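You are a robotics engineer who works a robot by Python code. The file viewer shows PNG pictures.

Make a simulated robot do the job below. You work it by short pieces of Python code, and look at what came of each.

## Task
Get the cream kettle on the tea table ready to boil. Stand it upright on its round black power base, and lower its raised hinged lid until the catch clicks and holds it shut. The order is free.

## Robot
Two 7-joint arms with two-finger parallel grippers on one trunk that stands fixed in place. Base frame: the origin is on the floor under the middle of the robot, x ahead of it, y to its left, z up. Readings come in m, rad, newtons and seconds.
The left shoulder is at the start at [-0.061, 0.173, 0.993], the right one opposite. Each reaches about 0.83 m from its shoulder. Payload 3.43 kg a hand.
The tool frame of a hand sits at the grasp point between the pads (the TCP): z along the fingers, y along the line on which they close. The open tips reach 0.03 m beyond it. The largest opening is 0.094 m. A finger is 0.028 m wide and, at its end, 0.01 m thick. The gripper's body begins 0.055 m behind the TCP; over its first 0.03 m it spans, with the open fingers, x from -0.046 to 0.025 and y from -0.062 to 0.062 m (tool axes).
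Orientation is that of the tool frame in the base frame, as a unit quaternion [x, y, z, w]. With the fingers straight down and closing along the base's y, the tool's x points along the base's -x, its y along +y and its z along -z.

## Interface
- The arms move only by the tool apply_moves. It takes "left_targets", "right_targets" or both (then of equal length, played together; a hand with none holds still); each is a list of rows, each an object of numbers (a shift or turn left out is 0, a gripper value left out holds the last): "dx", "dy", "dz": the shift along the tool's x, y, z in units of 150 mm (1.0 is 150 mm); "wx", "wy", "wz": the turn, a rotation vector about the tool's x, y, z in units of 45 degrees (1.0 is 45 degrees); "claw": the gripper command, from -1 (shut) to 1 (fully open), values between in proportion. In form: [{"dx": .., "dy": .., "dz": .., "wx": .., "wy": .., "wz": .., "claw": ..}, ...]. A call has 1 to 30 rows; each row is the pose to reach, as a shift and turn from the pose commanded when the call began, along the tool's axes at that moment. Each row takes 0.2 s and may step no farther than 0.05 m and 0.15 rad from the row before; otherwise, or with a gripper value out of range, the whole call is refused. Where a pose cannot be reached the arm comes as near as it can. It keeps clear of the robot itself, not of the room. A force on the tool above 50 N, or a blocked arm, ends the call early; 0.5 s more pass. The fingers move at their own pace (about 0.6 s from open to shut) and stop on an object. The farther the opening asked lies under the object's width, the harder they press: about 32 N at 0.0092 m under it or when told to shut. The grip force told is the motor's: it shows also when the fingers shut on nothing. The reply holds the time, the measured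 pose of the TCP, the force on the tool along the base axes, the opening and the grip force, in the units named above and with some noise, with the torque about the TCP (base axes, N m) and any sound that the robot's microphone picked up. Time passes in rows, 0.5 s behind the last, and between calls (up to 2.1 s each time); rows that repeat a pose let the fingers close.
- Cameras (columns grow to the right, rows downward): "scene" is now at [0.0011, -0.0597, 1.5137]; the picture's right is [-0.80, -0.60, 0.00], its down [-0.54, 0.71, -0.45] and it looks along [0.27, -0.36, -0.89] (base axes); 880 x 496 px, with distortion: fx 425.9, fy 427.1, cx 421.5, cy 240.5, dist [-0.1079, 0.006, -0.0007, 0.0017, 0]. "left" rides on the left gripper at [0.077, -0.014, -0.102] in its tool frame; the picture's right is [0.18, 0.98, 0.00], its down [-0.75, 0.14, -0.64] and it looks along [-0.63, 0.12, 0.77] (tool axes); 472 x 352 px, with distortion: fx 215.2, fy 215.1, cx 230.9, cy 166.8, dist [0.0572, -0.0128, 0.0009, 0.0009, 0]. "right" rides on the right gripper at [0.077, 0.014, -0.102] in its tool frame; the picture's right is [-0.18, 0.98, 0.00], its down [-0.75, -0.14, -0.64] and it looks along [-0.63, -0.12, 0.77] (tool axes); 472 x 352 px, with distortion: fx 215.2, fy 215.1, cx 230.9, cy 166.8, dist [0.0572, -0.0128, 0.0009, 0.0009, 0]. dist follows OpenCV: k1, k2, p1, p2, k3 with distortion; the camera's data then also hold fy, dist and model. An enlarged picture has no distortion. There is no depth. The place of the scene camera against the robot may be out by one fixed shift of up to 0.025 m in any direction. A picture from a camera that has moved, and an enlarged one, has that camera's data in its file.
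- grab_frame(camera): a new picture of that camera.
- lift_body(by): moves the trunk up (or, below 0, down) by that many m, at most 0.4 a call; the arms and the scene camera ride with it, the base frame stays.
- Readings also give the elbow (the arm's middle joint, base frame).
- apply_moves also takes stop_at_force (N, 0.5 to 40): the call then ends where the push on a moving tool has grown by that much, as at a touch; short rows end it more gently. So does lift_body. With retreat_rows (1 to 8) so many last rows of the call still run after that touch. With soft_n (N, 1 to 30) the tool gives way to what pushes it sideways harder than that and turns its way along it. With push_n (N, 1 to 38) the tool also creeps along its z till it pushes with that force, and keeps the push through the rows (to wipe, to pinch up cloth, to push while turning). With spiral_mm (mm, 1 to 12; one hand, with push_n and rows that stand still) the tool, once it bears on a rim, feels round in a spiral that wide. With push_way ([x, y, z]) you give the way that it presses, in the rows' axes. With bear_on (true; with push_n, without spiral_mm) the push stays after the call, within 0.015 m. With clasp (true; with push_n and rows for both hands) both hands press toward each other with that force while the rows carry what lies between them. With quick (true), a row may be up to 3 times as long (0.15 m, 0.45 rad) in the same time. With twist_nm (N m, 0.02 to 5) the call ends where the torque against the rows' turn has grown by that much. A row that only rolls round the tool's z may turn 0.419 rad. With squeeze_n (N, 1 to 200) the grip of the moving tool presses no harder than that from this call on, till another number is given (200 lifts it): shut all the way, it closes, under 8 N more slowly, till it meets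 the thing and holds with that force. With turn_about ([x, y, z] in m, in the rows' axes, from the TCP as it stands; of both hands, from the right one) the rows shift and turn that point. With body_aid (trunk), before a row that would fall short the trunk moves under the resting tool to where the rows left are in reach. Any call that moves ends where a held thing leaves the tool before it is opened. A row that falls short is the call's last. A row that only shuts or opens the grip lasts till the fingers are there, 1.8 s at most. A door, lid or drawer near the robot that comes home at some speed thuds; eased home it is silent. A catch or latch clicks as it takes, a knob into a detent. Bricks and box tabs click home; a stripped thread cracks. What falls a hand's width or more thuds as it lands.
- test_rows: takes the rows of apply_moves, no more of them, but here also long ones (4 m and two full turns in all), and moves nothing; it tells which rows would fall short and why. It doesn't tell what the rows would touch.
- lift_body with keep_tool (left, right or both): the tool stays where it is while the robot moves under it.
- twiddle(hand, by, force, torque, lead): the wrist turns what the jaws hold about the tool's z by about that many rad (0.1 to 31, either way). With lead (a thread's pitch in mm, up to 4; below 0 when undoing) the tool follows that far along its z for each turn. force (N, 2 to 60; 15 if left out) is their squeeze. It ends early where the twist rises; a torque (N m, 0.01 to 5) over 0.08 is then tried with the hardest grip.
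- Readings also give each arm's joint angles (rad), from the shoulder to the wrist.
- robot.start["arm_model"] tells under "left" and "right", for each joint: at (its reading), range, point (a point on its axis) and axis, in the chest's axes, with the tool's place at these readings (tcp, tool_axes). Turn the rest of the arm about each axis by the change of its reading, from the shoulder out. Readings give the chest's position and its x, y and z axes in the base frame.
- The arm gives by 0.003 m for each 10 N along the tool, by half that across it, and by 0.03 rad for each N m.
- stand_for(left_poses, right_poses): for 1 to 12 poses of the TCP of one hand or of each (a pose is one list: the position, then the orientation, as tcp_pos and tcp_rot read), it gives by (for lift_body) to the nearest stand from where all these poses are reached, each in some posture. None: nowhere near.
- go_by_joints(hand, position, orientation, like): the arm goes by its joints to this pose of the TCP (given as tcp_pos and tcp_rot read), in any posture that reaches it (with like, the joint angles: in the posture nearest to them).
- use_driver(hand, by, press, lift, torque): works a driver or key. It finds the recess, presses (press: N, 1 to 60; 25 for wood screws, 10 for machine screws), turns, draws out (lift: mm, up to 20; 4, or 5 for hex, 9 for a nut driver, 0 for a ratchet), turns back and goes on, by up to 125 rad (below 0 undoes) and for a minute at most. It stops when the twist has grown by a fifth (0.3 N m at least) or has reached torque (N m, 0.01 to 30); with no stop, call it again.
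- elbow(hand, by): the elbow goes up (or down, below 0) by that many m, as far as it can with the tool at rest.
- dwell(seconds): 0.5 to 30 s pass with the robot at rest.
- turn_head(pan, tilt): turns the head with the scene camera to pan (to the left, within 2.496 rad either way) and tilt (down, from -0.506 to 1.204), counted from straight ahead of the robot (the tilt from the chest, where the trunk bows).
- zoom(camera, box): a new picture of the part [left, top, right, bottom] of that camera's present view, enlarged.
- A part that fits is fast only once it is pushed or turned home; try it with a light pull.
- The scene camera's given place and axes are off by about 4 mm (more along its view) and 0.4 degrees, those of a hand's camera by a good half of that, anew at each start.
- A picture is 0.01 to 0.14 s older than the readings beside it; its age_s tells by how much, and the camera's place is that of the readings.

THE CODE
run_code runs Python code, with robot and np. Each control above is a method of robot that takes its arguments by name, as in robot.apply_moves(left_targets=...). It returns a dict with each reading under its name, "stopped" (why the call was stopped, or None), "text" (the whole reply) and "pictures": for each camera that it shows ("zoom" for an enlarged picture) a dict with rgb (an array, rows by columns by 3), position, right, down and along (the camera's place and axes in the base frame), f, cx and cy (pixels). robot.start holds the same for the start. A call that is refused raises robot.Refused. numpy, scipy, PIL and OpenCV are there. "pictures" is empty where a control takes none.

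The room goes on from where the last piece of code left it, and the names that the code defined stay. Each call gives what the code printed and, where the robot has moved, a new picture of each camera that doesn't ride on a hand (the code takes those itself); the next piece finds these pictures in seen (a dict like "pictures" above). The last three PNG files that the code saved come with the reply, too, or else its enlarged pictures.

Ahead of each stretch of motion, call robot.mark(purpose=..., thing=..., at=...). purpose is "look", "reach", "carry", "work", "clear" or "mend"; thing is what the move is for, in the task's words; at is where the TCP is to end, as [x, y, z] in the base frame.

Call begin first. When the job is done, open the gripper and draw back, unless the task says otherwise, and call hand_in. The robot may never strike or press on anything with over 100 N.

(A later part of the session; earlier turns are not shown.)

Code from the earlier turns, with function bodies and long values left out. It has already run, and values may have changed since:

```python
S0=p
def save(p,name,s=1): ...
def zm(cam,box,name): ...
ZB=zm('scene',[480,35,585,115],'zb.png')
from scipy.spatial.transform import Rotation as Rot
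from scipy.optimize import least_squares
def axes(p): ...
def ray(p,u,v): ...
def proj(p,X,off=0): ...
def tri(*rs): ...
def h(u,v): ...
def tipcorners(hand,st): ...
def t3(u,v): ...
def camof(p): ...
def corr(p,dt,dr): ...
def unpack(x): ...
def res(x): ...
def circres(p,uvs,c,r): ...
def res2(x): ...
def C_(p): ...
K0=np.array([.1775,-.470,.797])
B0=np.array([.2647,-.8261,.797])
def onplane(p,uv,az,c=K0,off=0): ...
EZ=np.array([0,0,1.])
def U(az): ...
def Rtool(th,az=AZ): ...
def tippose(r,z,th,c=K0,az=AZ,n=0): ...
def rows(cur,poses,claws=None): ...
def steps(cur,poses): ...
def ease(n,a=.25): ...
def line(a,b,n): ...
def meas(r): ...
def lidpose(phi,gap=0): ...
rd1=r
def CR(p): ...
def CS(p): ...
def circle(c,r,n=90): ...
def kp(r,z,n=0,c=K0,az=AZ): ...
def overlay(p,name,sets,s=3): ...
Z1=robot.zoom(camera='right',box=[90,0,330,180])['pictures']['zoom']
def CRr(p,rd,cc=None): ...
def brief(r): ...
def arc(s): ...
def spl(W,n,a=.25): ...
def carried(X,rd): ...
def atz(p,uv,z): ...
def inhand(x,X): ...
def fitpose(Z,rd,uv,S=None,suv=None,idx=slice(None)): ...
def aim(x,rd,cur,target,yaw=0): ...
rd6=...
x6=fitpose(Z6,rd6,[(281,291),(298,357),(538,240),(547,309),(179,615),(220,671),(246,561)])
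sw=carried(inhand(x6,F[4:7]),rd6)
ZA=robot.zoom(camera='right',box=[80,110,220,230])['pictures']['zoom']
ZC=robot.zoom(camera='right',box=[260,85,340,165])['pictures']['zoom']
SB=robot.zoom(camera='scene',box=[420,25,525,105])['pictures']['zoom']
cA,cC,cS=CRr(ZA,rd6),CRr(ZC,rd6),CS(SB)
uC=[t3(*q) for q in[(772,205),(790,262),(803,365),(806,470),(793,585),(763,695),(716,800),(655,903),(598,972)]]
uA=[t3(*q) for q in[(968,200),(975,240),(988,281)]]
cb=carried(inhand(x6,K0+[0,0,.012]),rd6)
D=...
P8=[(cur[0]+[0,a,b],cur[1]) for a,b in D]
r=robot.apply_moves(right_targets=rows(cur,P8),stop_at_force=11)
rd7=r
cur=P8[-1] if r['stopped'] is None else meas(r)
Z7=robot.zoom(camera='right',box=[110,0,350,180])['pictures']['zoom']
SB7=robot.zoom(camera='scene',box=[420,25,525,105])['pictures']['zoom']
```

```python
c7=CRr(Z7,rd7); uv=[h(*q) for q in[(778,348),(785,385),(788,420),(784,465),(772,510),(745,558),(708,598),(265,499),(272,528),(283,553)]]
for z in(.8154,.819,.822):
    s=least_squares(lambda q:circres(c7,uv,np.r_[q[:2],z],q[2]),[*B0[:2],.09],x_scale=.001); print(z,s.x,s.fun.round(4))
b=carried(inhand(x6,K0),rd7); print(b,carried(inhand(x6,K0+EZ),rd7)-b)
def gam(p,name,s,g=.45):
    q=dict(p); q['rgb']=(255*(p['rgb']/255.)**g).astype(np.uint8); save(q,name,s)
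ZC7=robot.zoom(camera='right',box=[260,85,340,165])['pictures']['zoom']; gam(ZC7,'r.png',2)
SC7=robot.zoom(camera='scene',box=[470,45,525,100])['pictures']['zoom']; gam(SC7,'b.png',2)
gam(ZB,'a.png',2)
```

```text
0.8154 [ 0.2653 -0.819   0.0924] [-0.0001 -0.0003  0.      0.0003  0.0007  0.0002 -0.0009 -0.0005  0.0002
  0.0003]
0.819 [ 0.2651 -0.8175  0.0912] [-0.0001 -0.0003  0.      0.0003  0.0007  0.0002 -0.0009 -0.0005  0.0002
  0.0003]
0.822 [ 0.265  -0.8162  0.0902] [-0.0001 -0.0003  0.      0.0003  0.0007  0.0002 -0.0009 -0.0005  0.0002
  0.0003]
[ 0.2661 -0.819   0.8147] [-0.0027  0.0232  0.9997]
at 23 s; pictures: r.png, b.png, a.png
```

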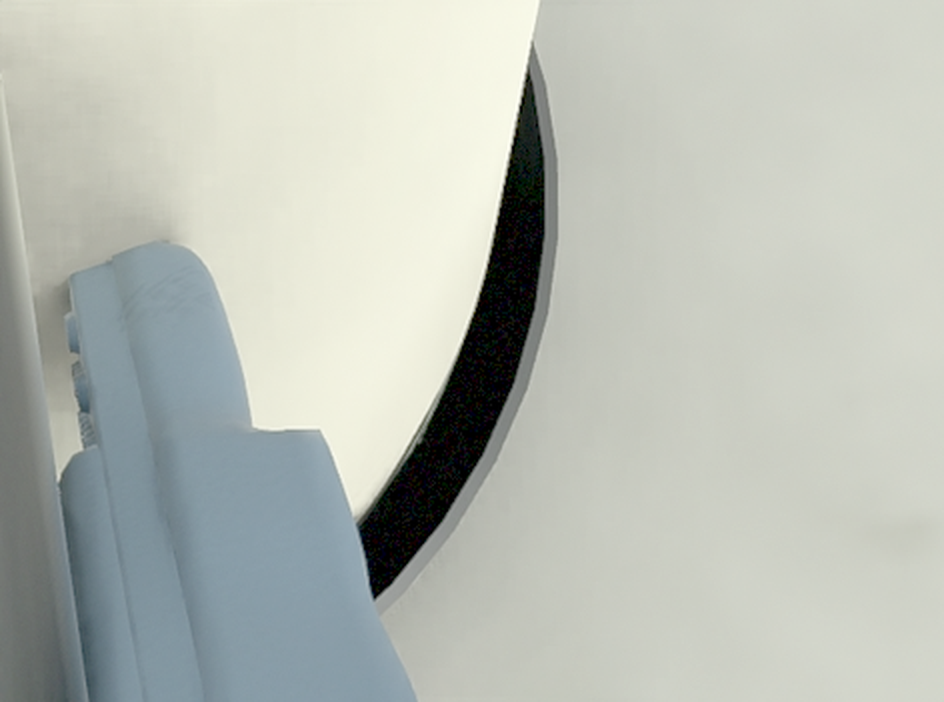

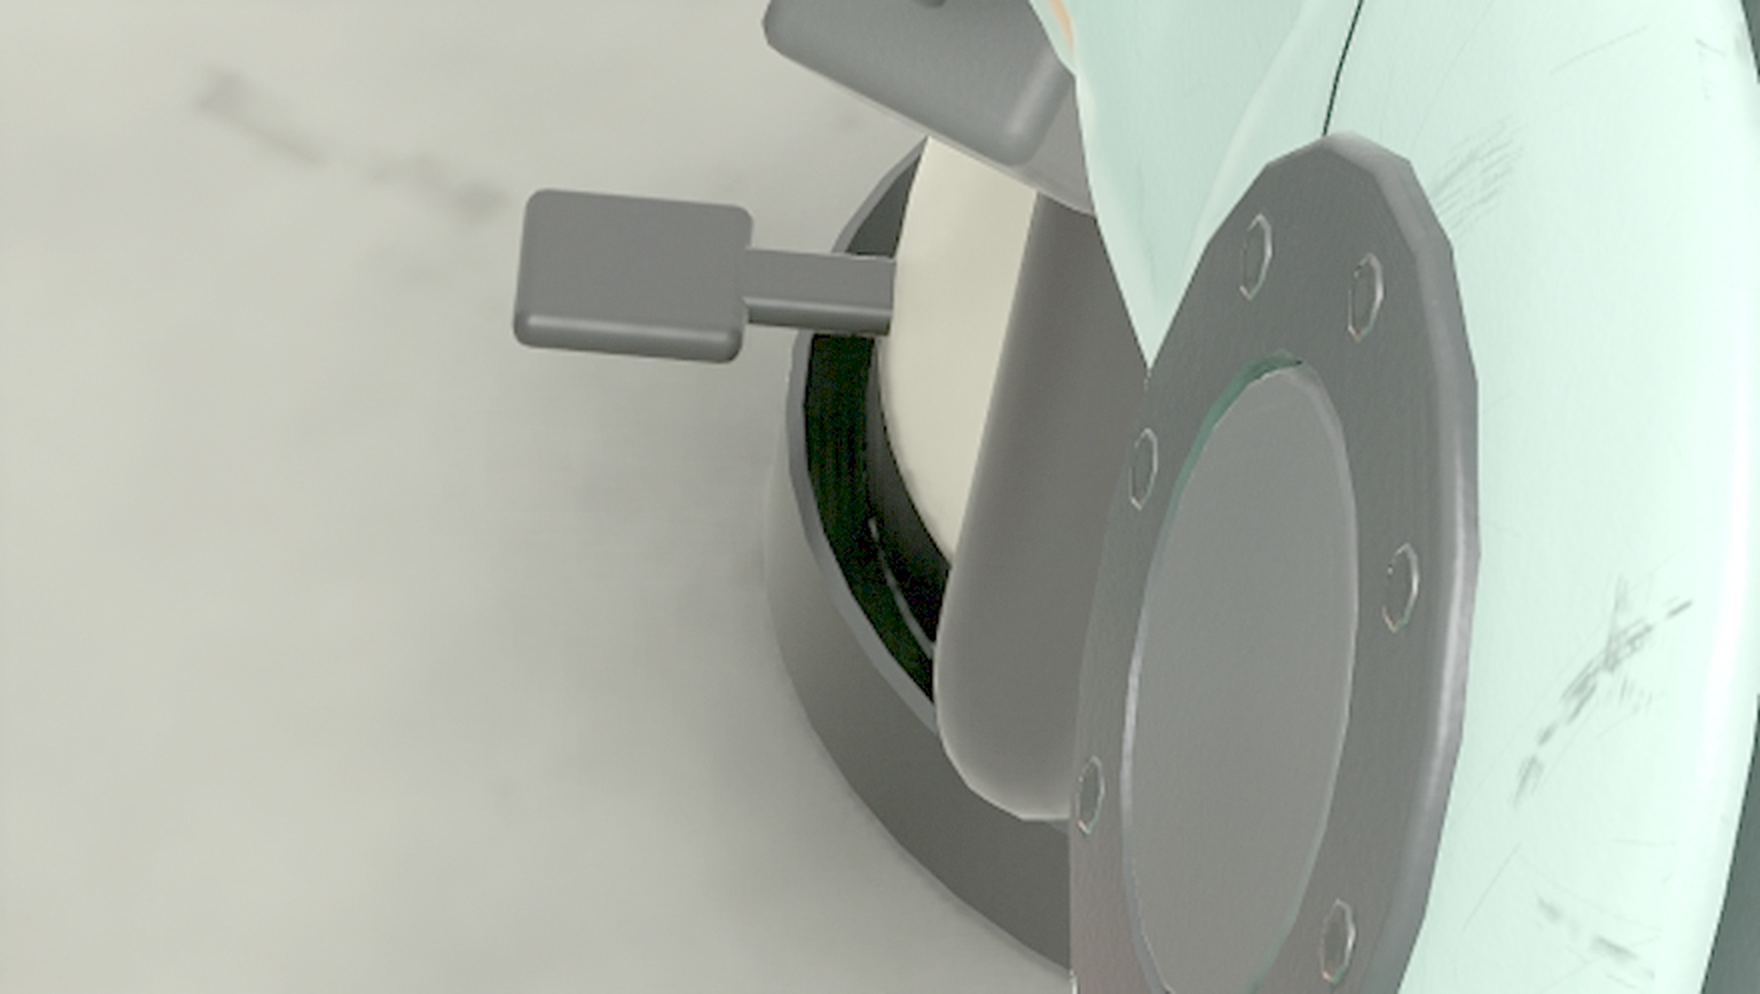

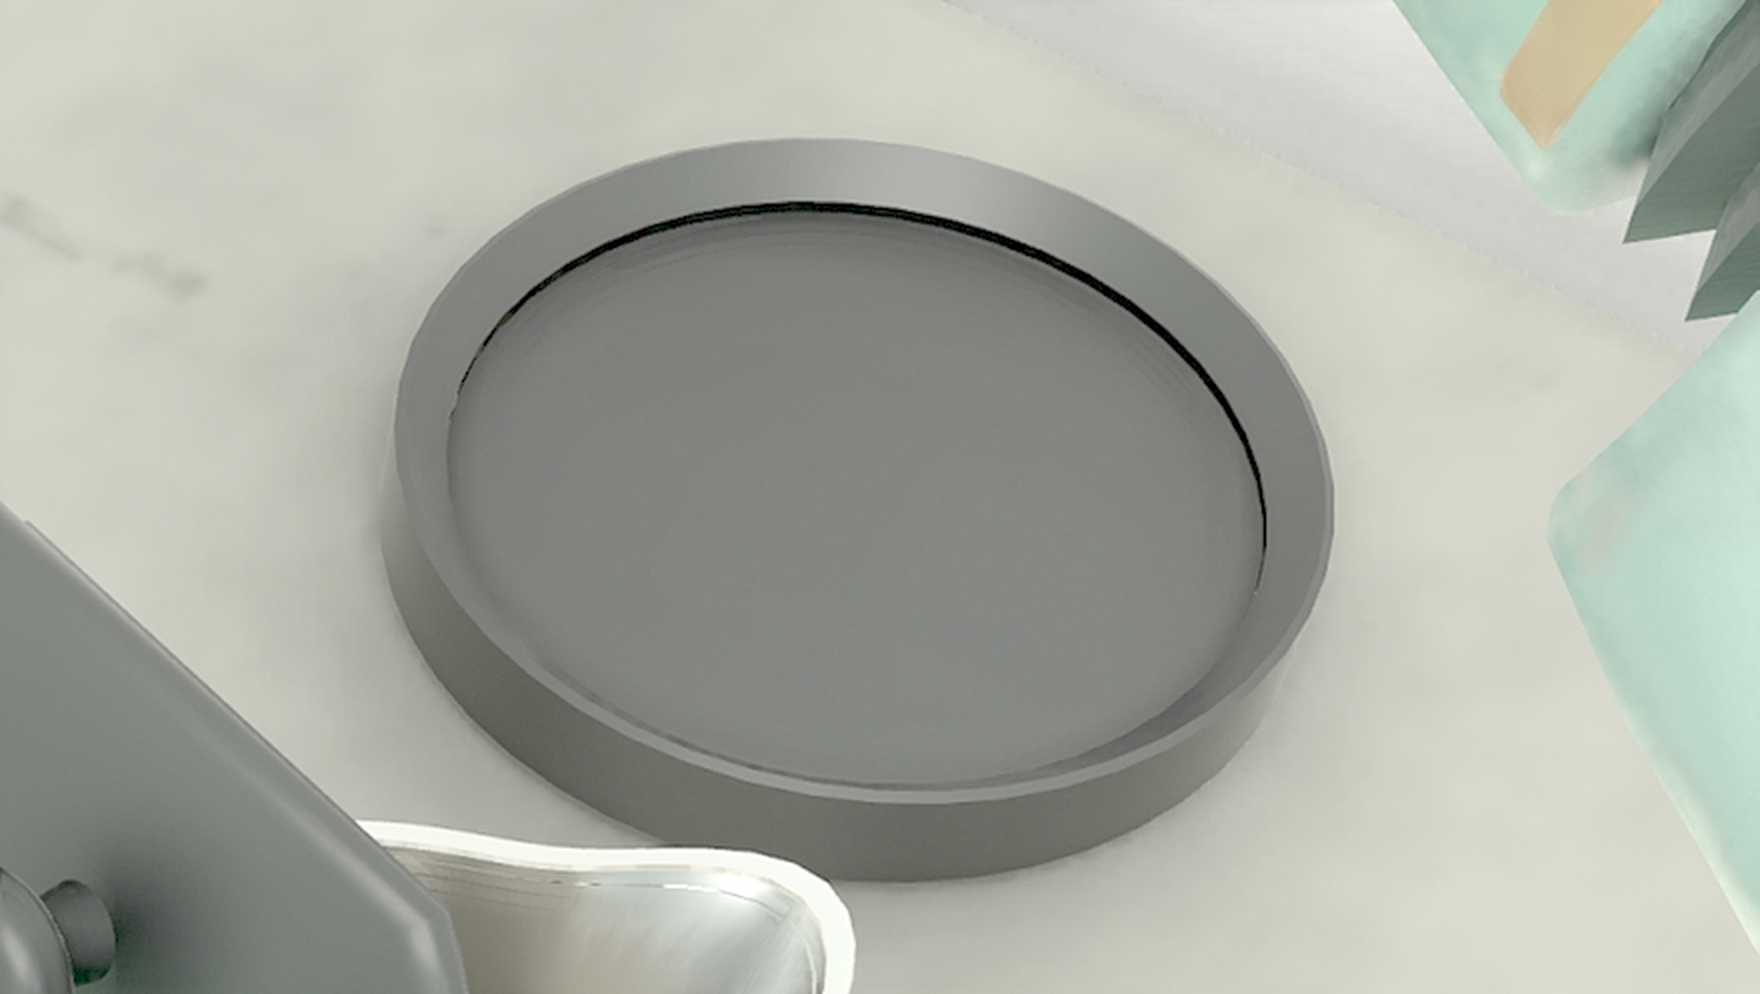

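```python
flat=(cur[0]+[0,-.004,-.002],Rot.from_rotvec([np.radians(1.8),0,0])*cur[1])
robot.mark(purpose='carry',thing='cream kettle',at=flat[0].tolist())
r=robot.apply_moves(right_targets=rows(cur,line(cur,flat,2))); brief(r); cur=flat
b=carried(inhand(x6,K0),r); print(b,carried(inhand(x6,K0+EZ),r)-b)
if r['stopped'] is None and np.linalg.norm(r['right_ft_force'])<9:
    back=(np.array([.262,-.54,1.06]),Rtool(30,np.pi/2))
    e=ease(9); L=line(cur,back,9); L=[(p+np.array([0,0,.01])*np.sin(np.pi*t),R) for (p,R),t in zip(L,e)]
    P9=[cur]*3+L
    robot.mark(purpose='clear',thing='cream kettle',at=back[0].tolist())
    r=robot.apply_moves(right_targets=rows(cur,[cur]*2,[-.2,.4])); brief(r)
    if r['right_finger_gap']>.045:
        r=robot.apply_moves(right_targets=rows(cur,L,[.7,1,1,1,1,1,1,1,1])); brief(r); cur=back
rd9=r
R9=robot.grab_frame(camera='right')['pictures']['right']; save(R9,'r.png',3)
```

```text
clock: 23.8
right_tcp_pos: [0.2636, -0.7232, 0.9731]
right_tcp_rot: [0.65, -0.648, 0.281, 0.28]
right_ft_force: [0.0, 1.7, -4.0]
right_wrist_torque: [-0.07, 0.04, 0.01]
right_finger_gap: 0.0283
right_finger_force: 32.3
right_joint angles: [0.81, 0.337, 0.0, 1.346, -1.072, 0.684, -1.747]
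right_elbow: [0.0729, -0.3678, 1.216]
right joints allow a turn about the tool's z of: [6.109, -1.222]
chest position: [-0.0905, 0.001, 0.9978]
[ 0.2654 -0.8206  0.8139] [-0.0016  0.0043  1.    ]
clock: 25.4
right_tcp_pos: [0.2634, -0.723, 0.9733]
right_tcp_rot: [0.651, -0.648, 0.281, 0.28]
right_ft_force: [-0.7, -0.3, -0.4]
right_mean force: [0.14, -0.37, -0.9]
right_wrist_torque: [0.01, -0.01, 0.0]
right_finger_gap: 0.0652
right_finger_force: 0.0
right_joint angles: [0.806, 0.337, -0.005, 1.346, -1.07, 0.684, -1.749]
right_elbow: [0.0729, -0.3678, 1.216]
right joints allow a turn about the tool's z of: [6.109, -1.222]
chest position: [-0.0909, 0.0003, 0.9974]
clock: 28.5
right_tcp_pos: [0.2615, -0.5429, 1.0612]
right_tcp_rot: [0.617, -0.613, 0.349, 0.349]
right_ft_force: [0.4, -1.0, -0.5]
right_wrist_torque: [-0.02, -0.04, 0.03]
right_finger_gap: 0.0938
right_finger_force: 0.1
right_joint angles: [0.475, -0.061, 0.12, 1.918, -1.499, 1.105, -1.201]
right_elbow: [0.0019, -0.2872, 1.2889]
right joints allow a turn about the tool's z of: [4.189, -1.745]
chest position: [-0.0909, 0.0003, 0.9974]
at 28 s; pictures: scene, r.png
```

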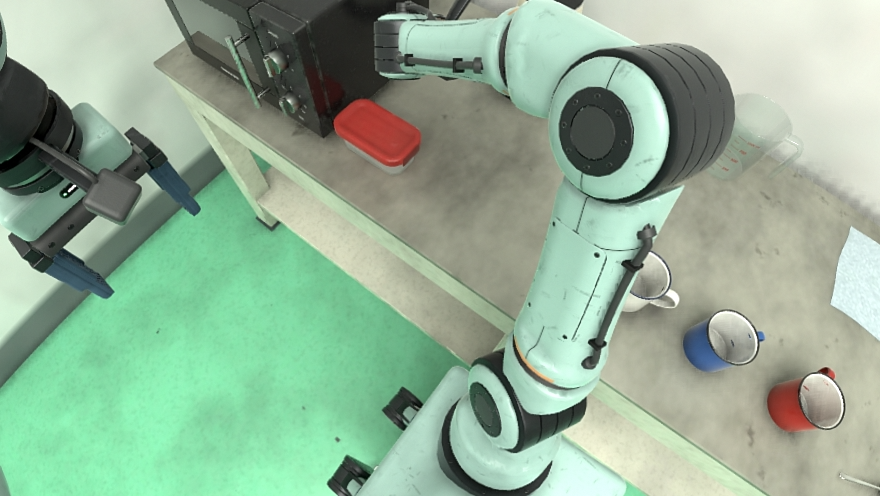

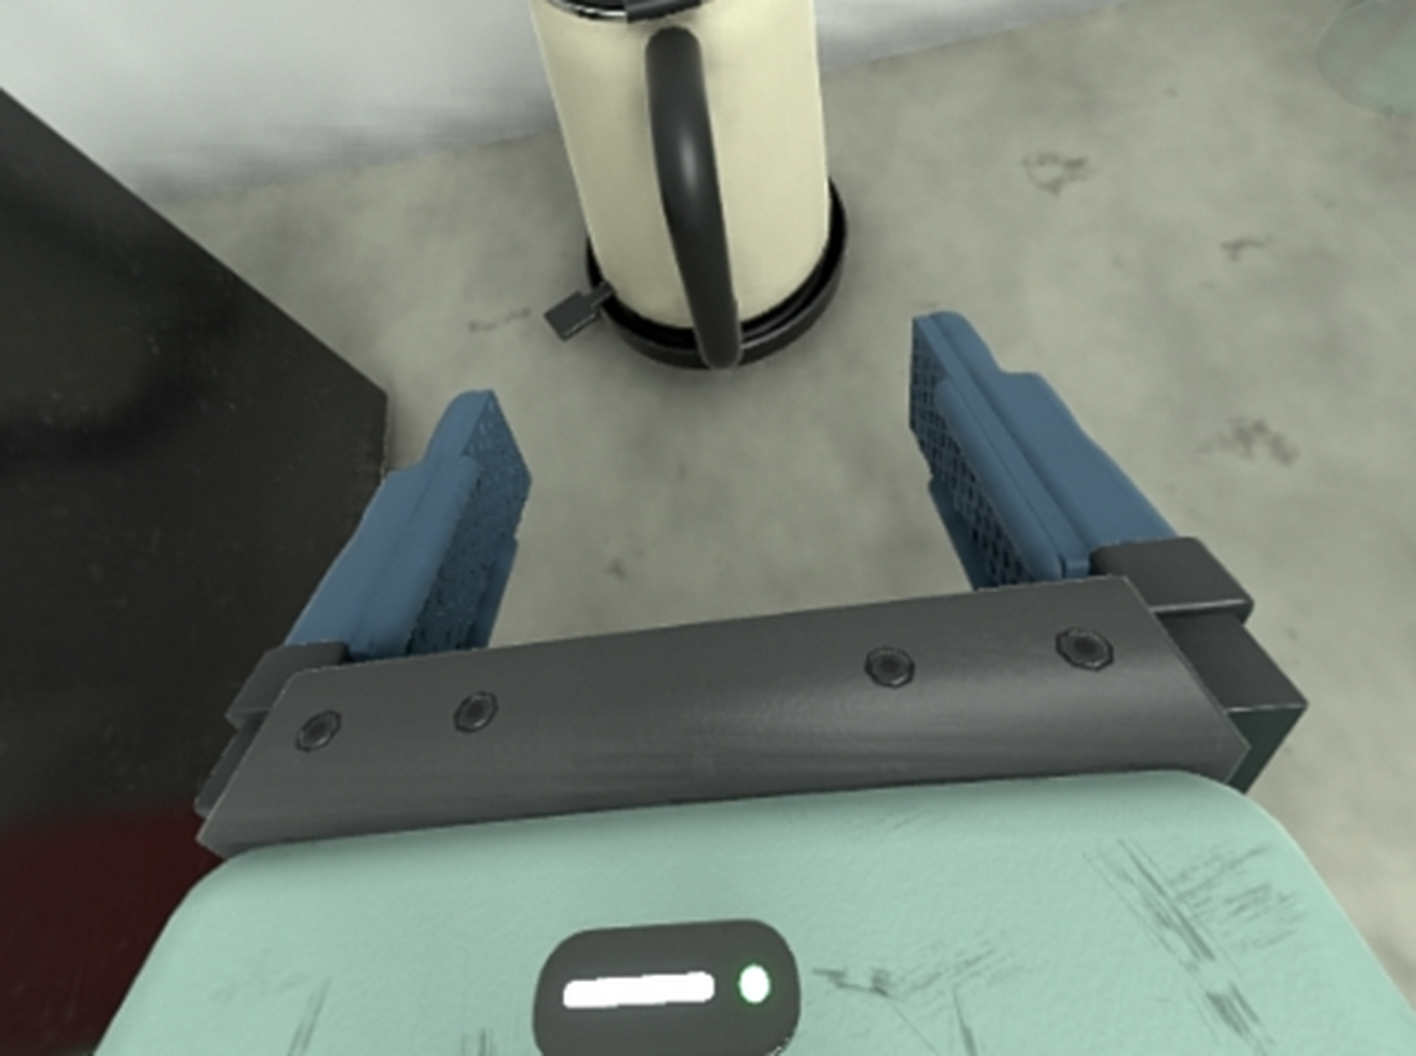

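```python
Z9=robot.zoom(camera='right',box=[170,40,295,130])['pictures']['zoom']; gam(Z9,'a.png',3,.6)
Z10=robot.zoom(camera='right',box=[150,0,320,128])['pictures']['zoom']
c=np.array([.2651,-.8185,.813])
overlay(CRr(Z10,rd9),'r.png',[(circle(c,.078),'red',1),(circle(c+[0,0,.1957],.0598),'red',1),(circle([*c[:2],.819],.091),'yellow',1)])
S9=robot.zoom(camera='scene',box=[520,0,600,45])['pictures']['zoom']; save(S9,'b.png')
```

```text
at 28 s; pictures: a.png, r.png, b.png
```

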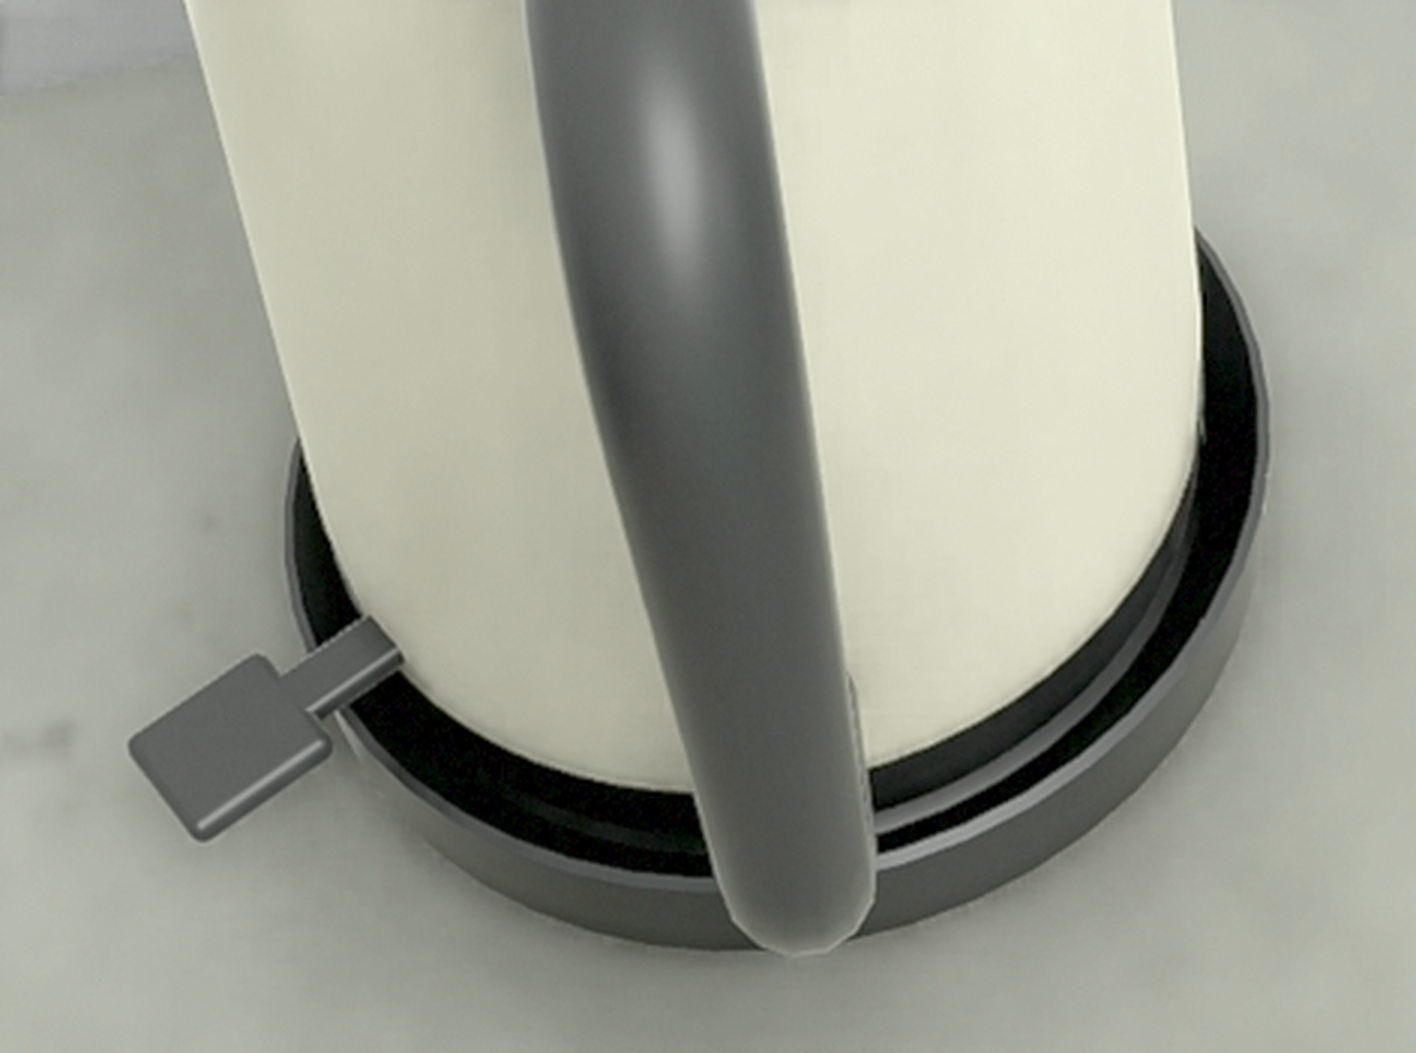

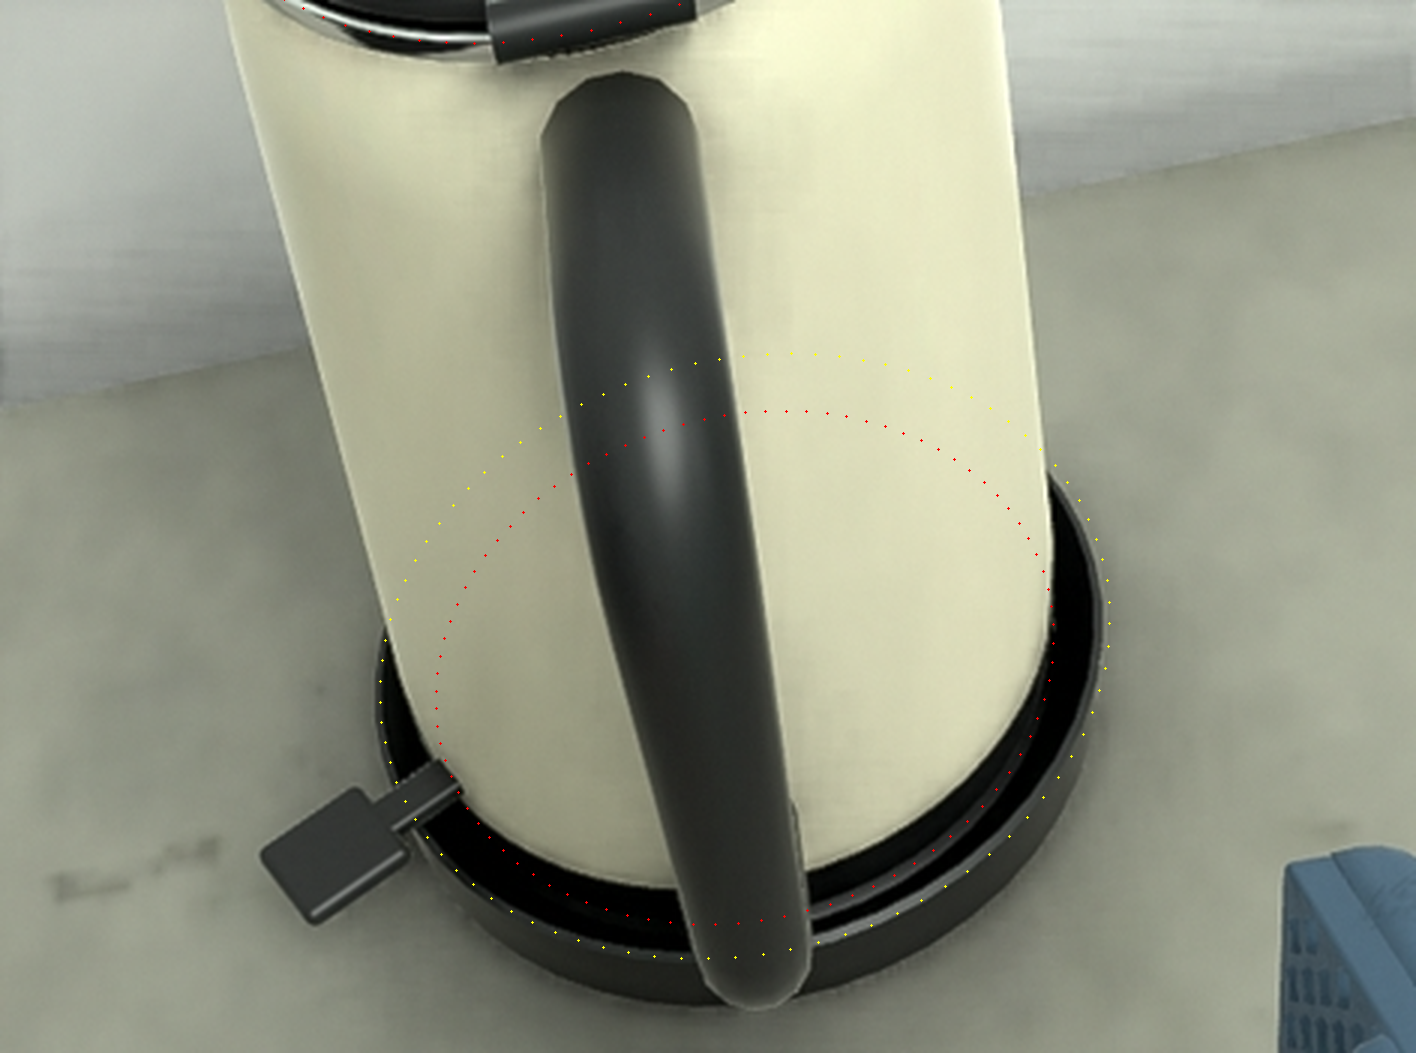

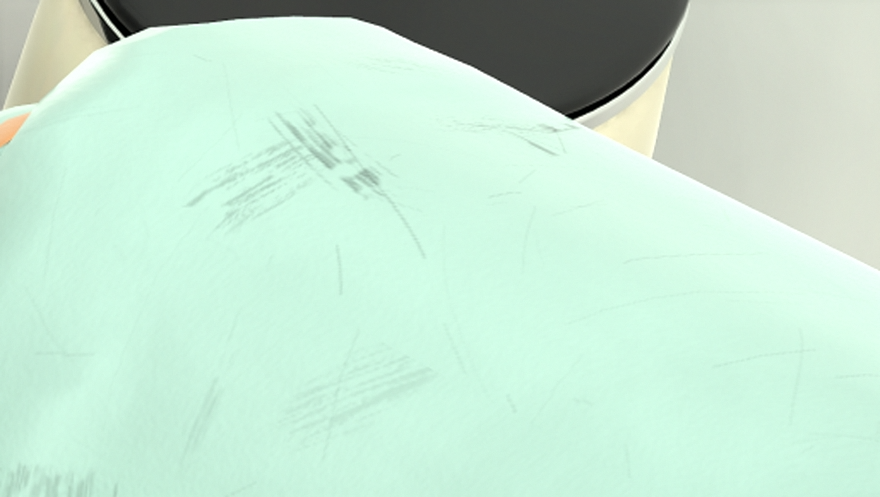

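Request:
hand_in()

```text
Handed in.
```

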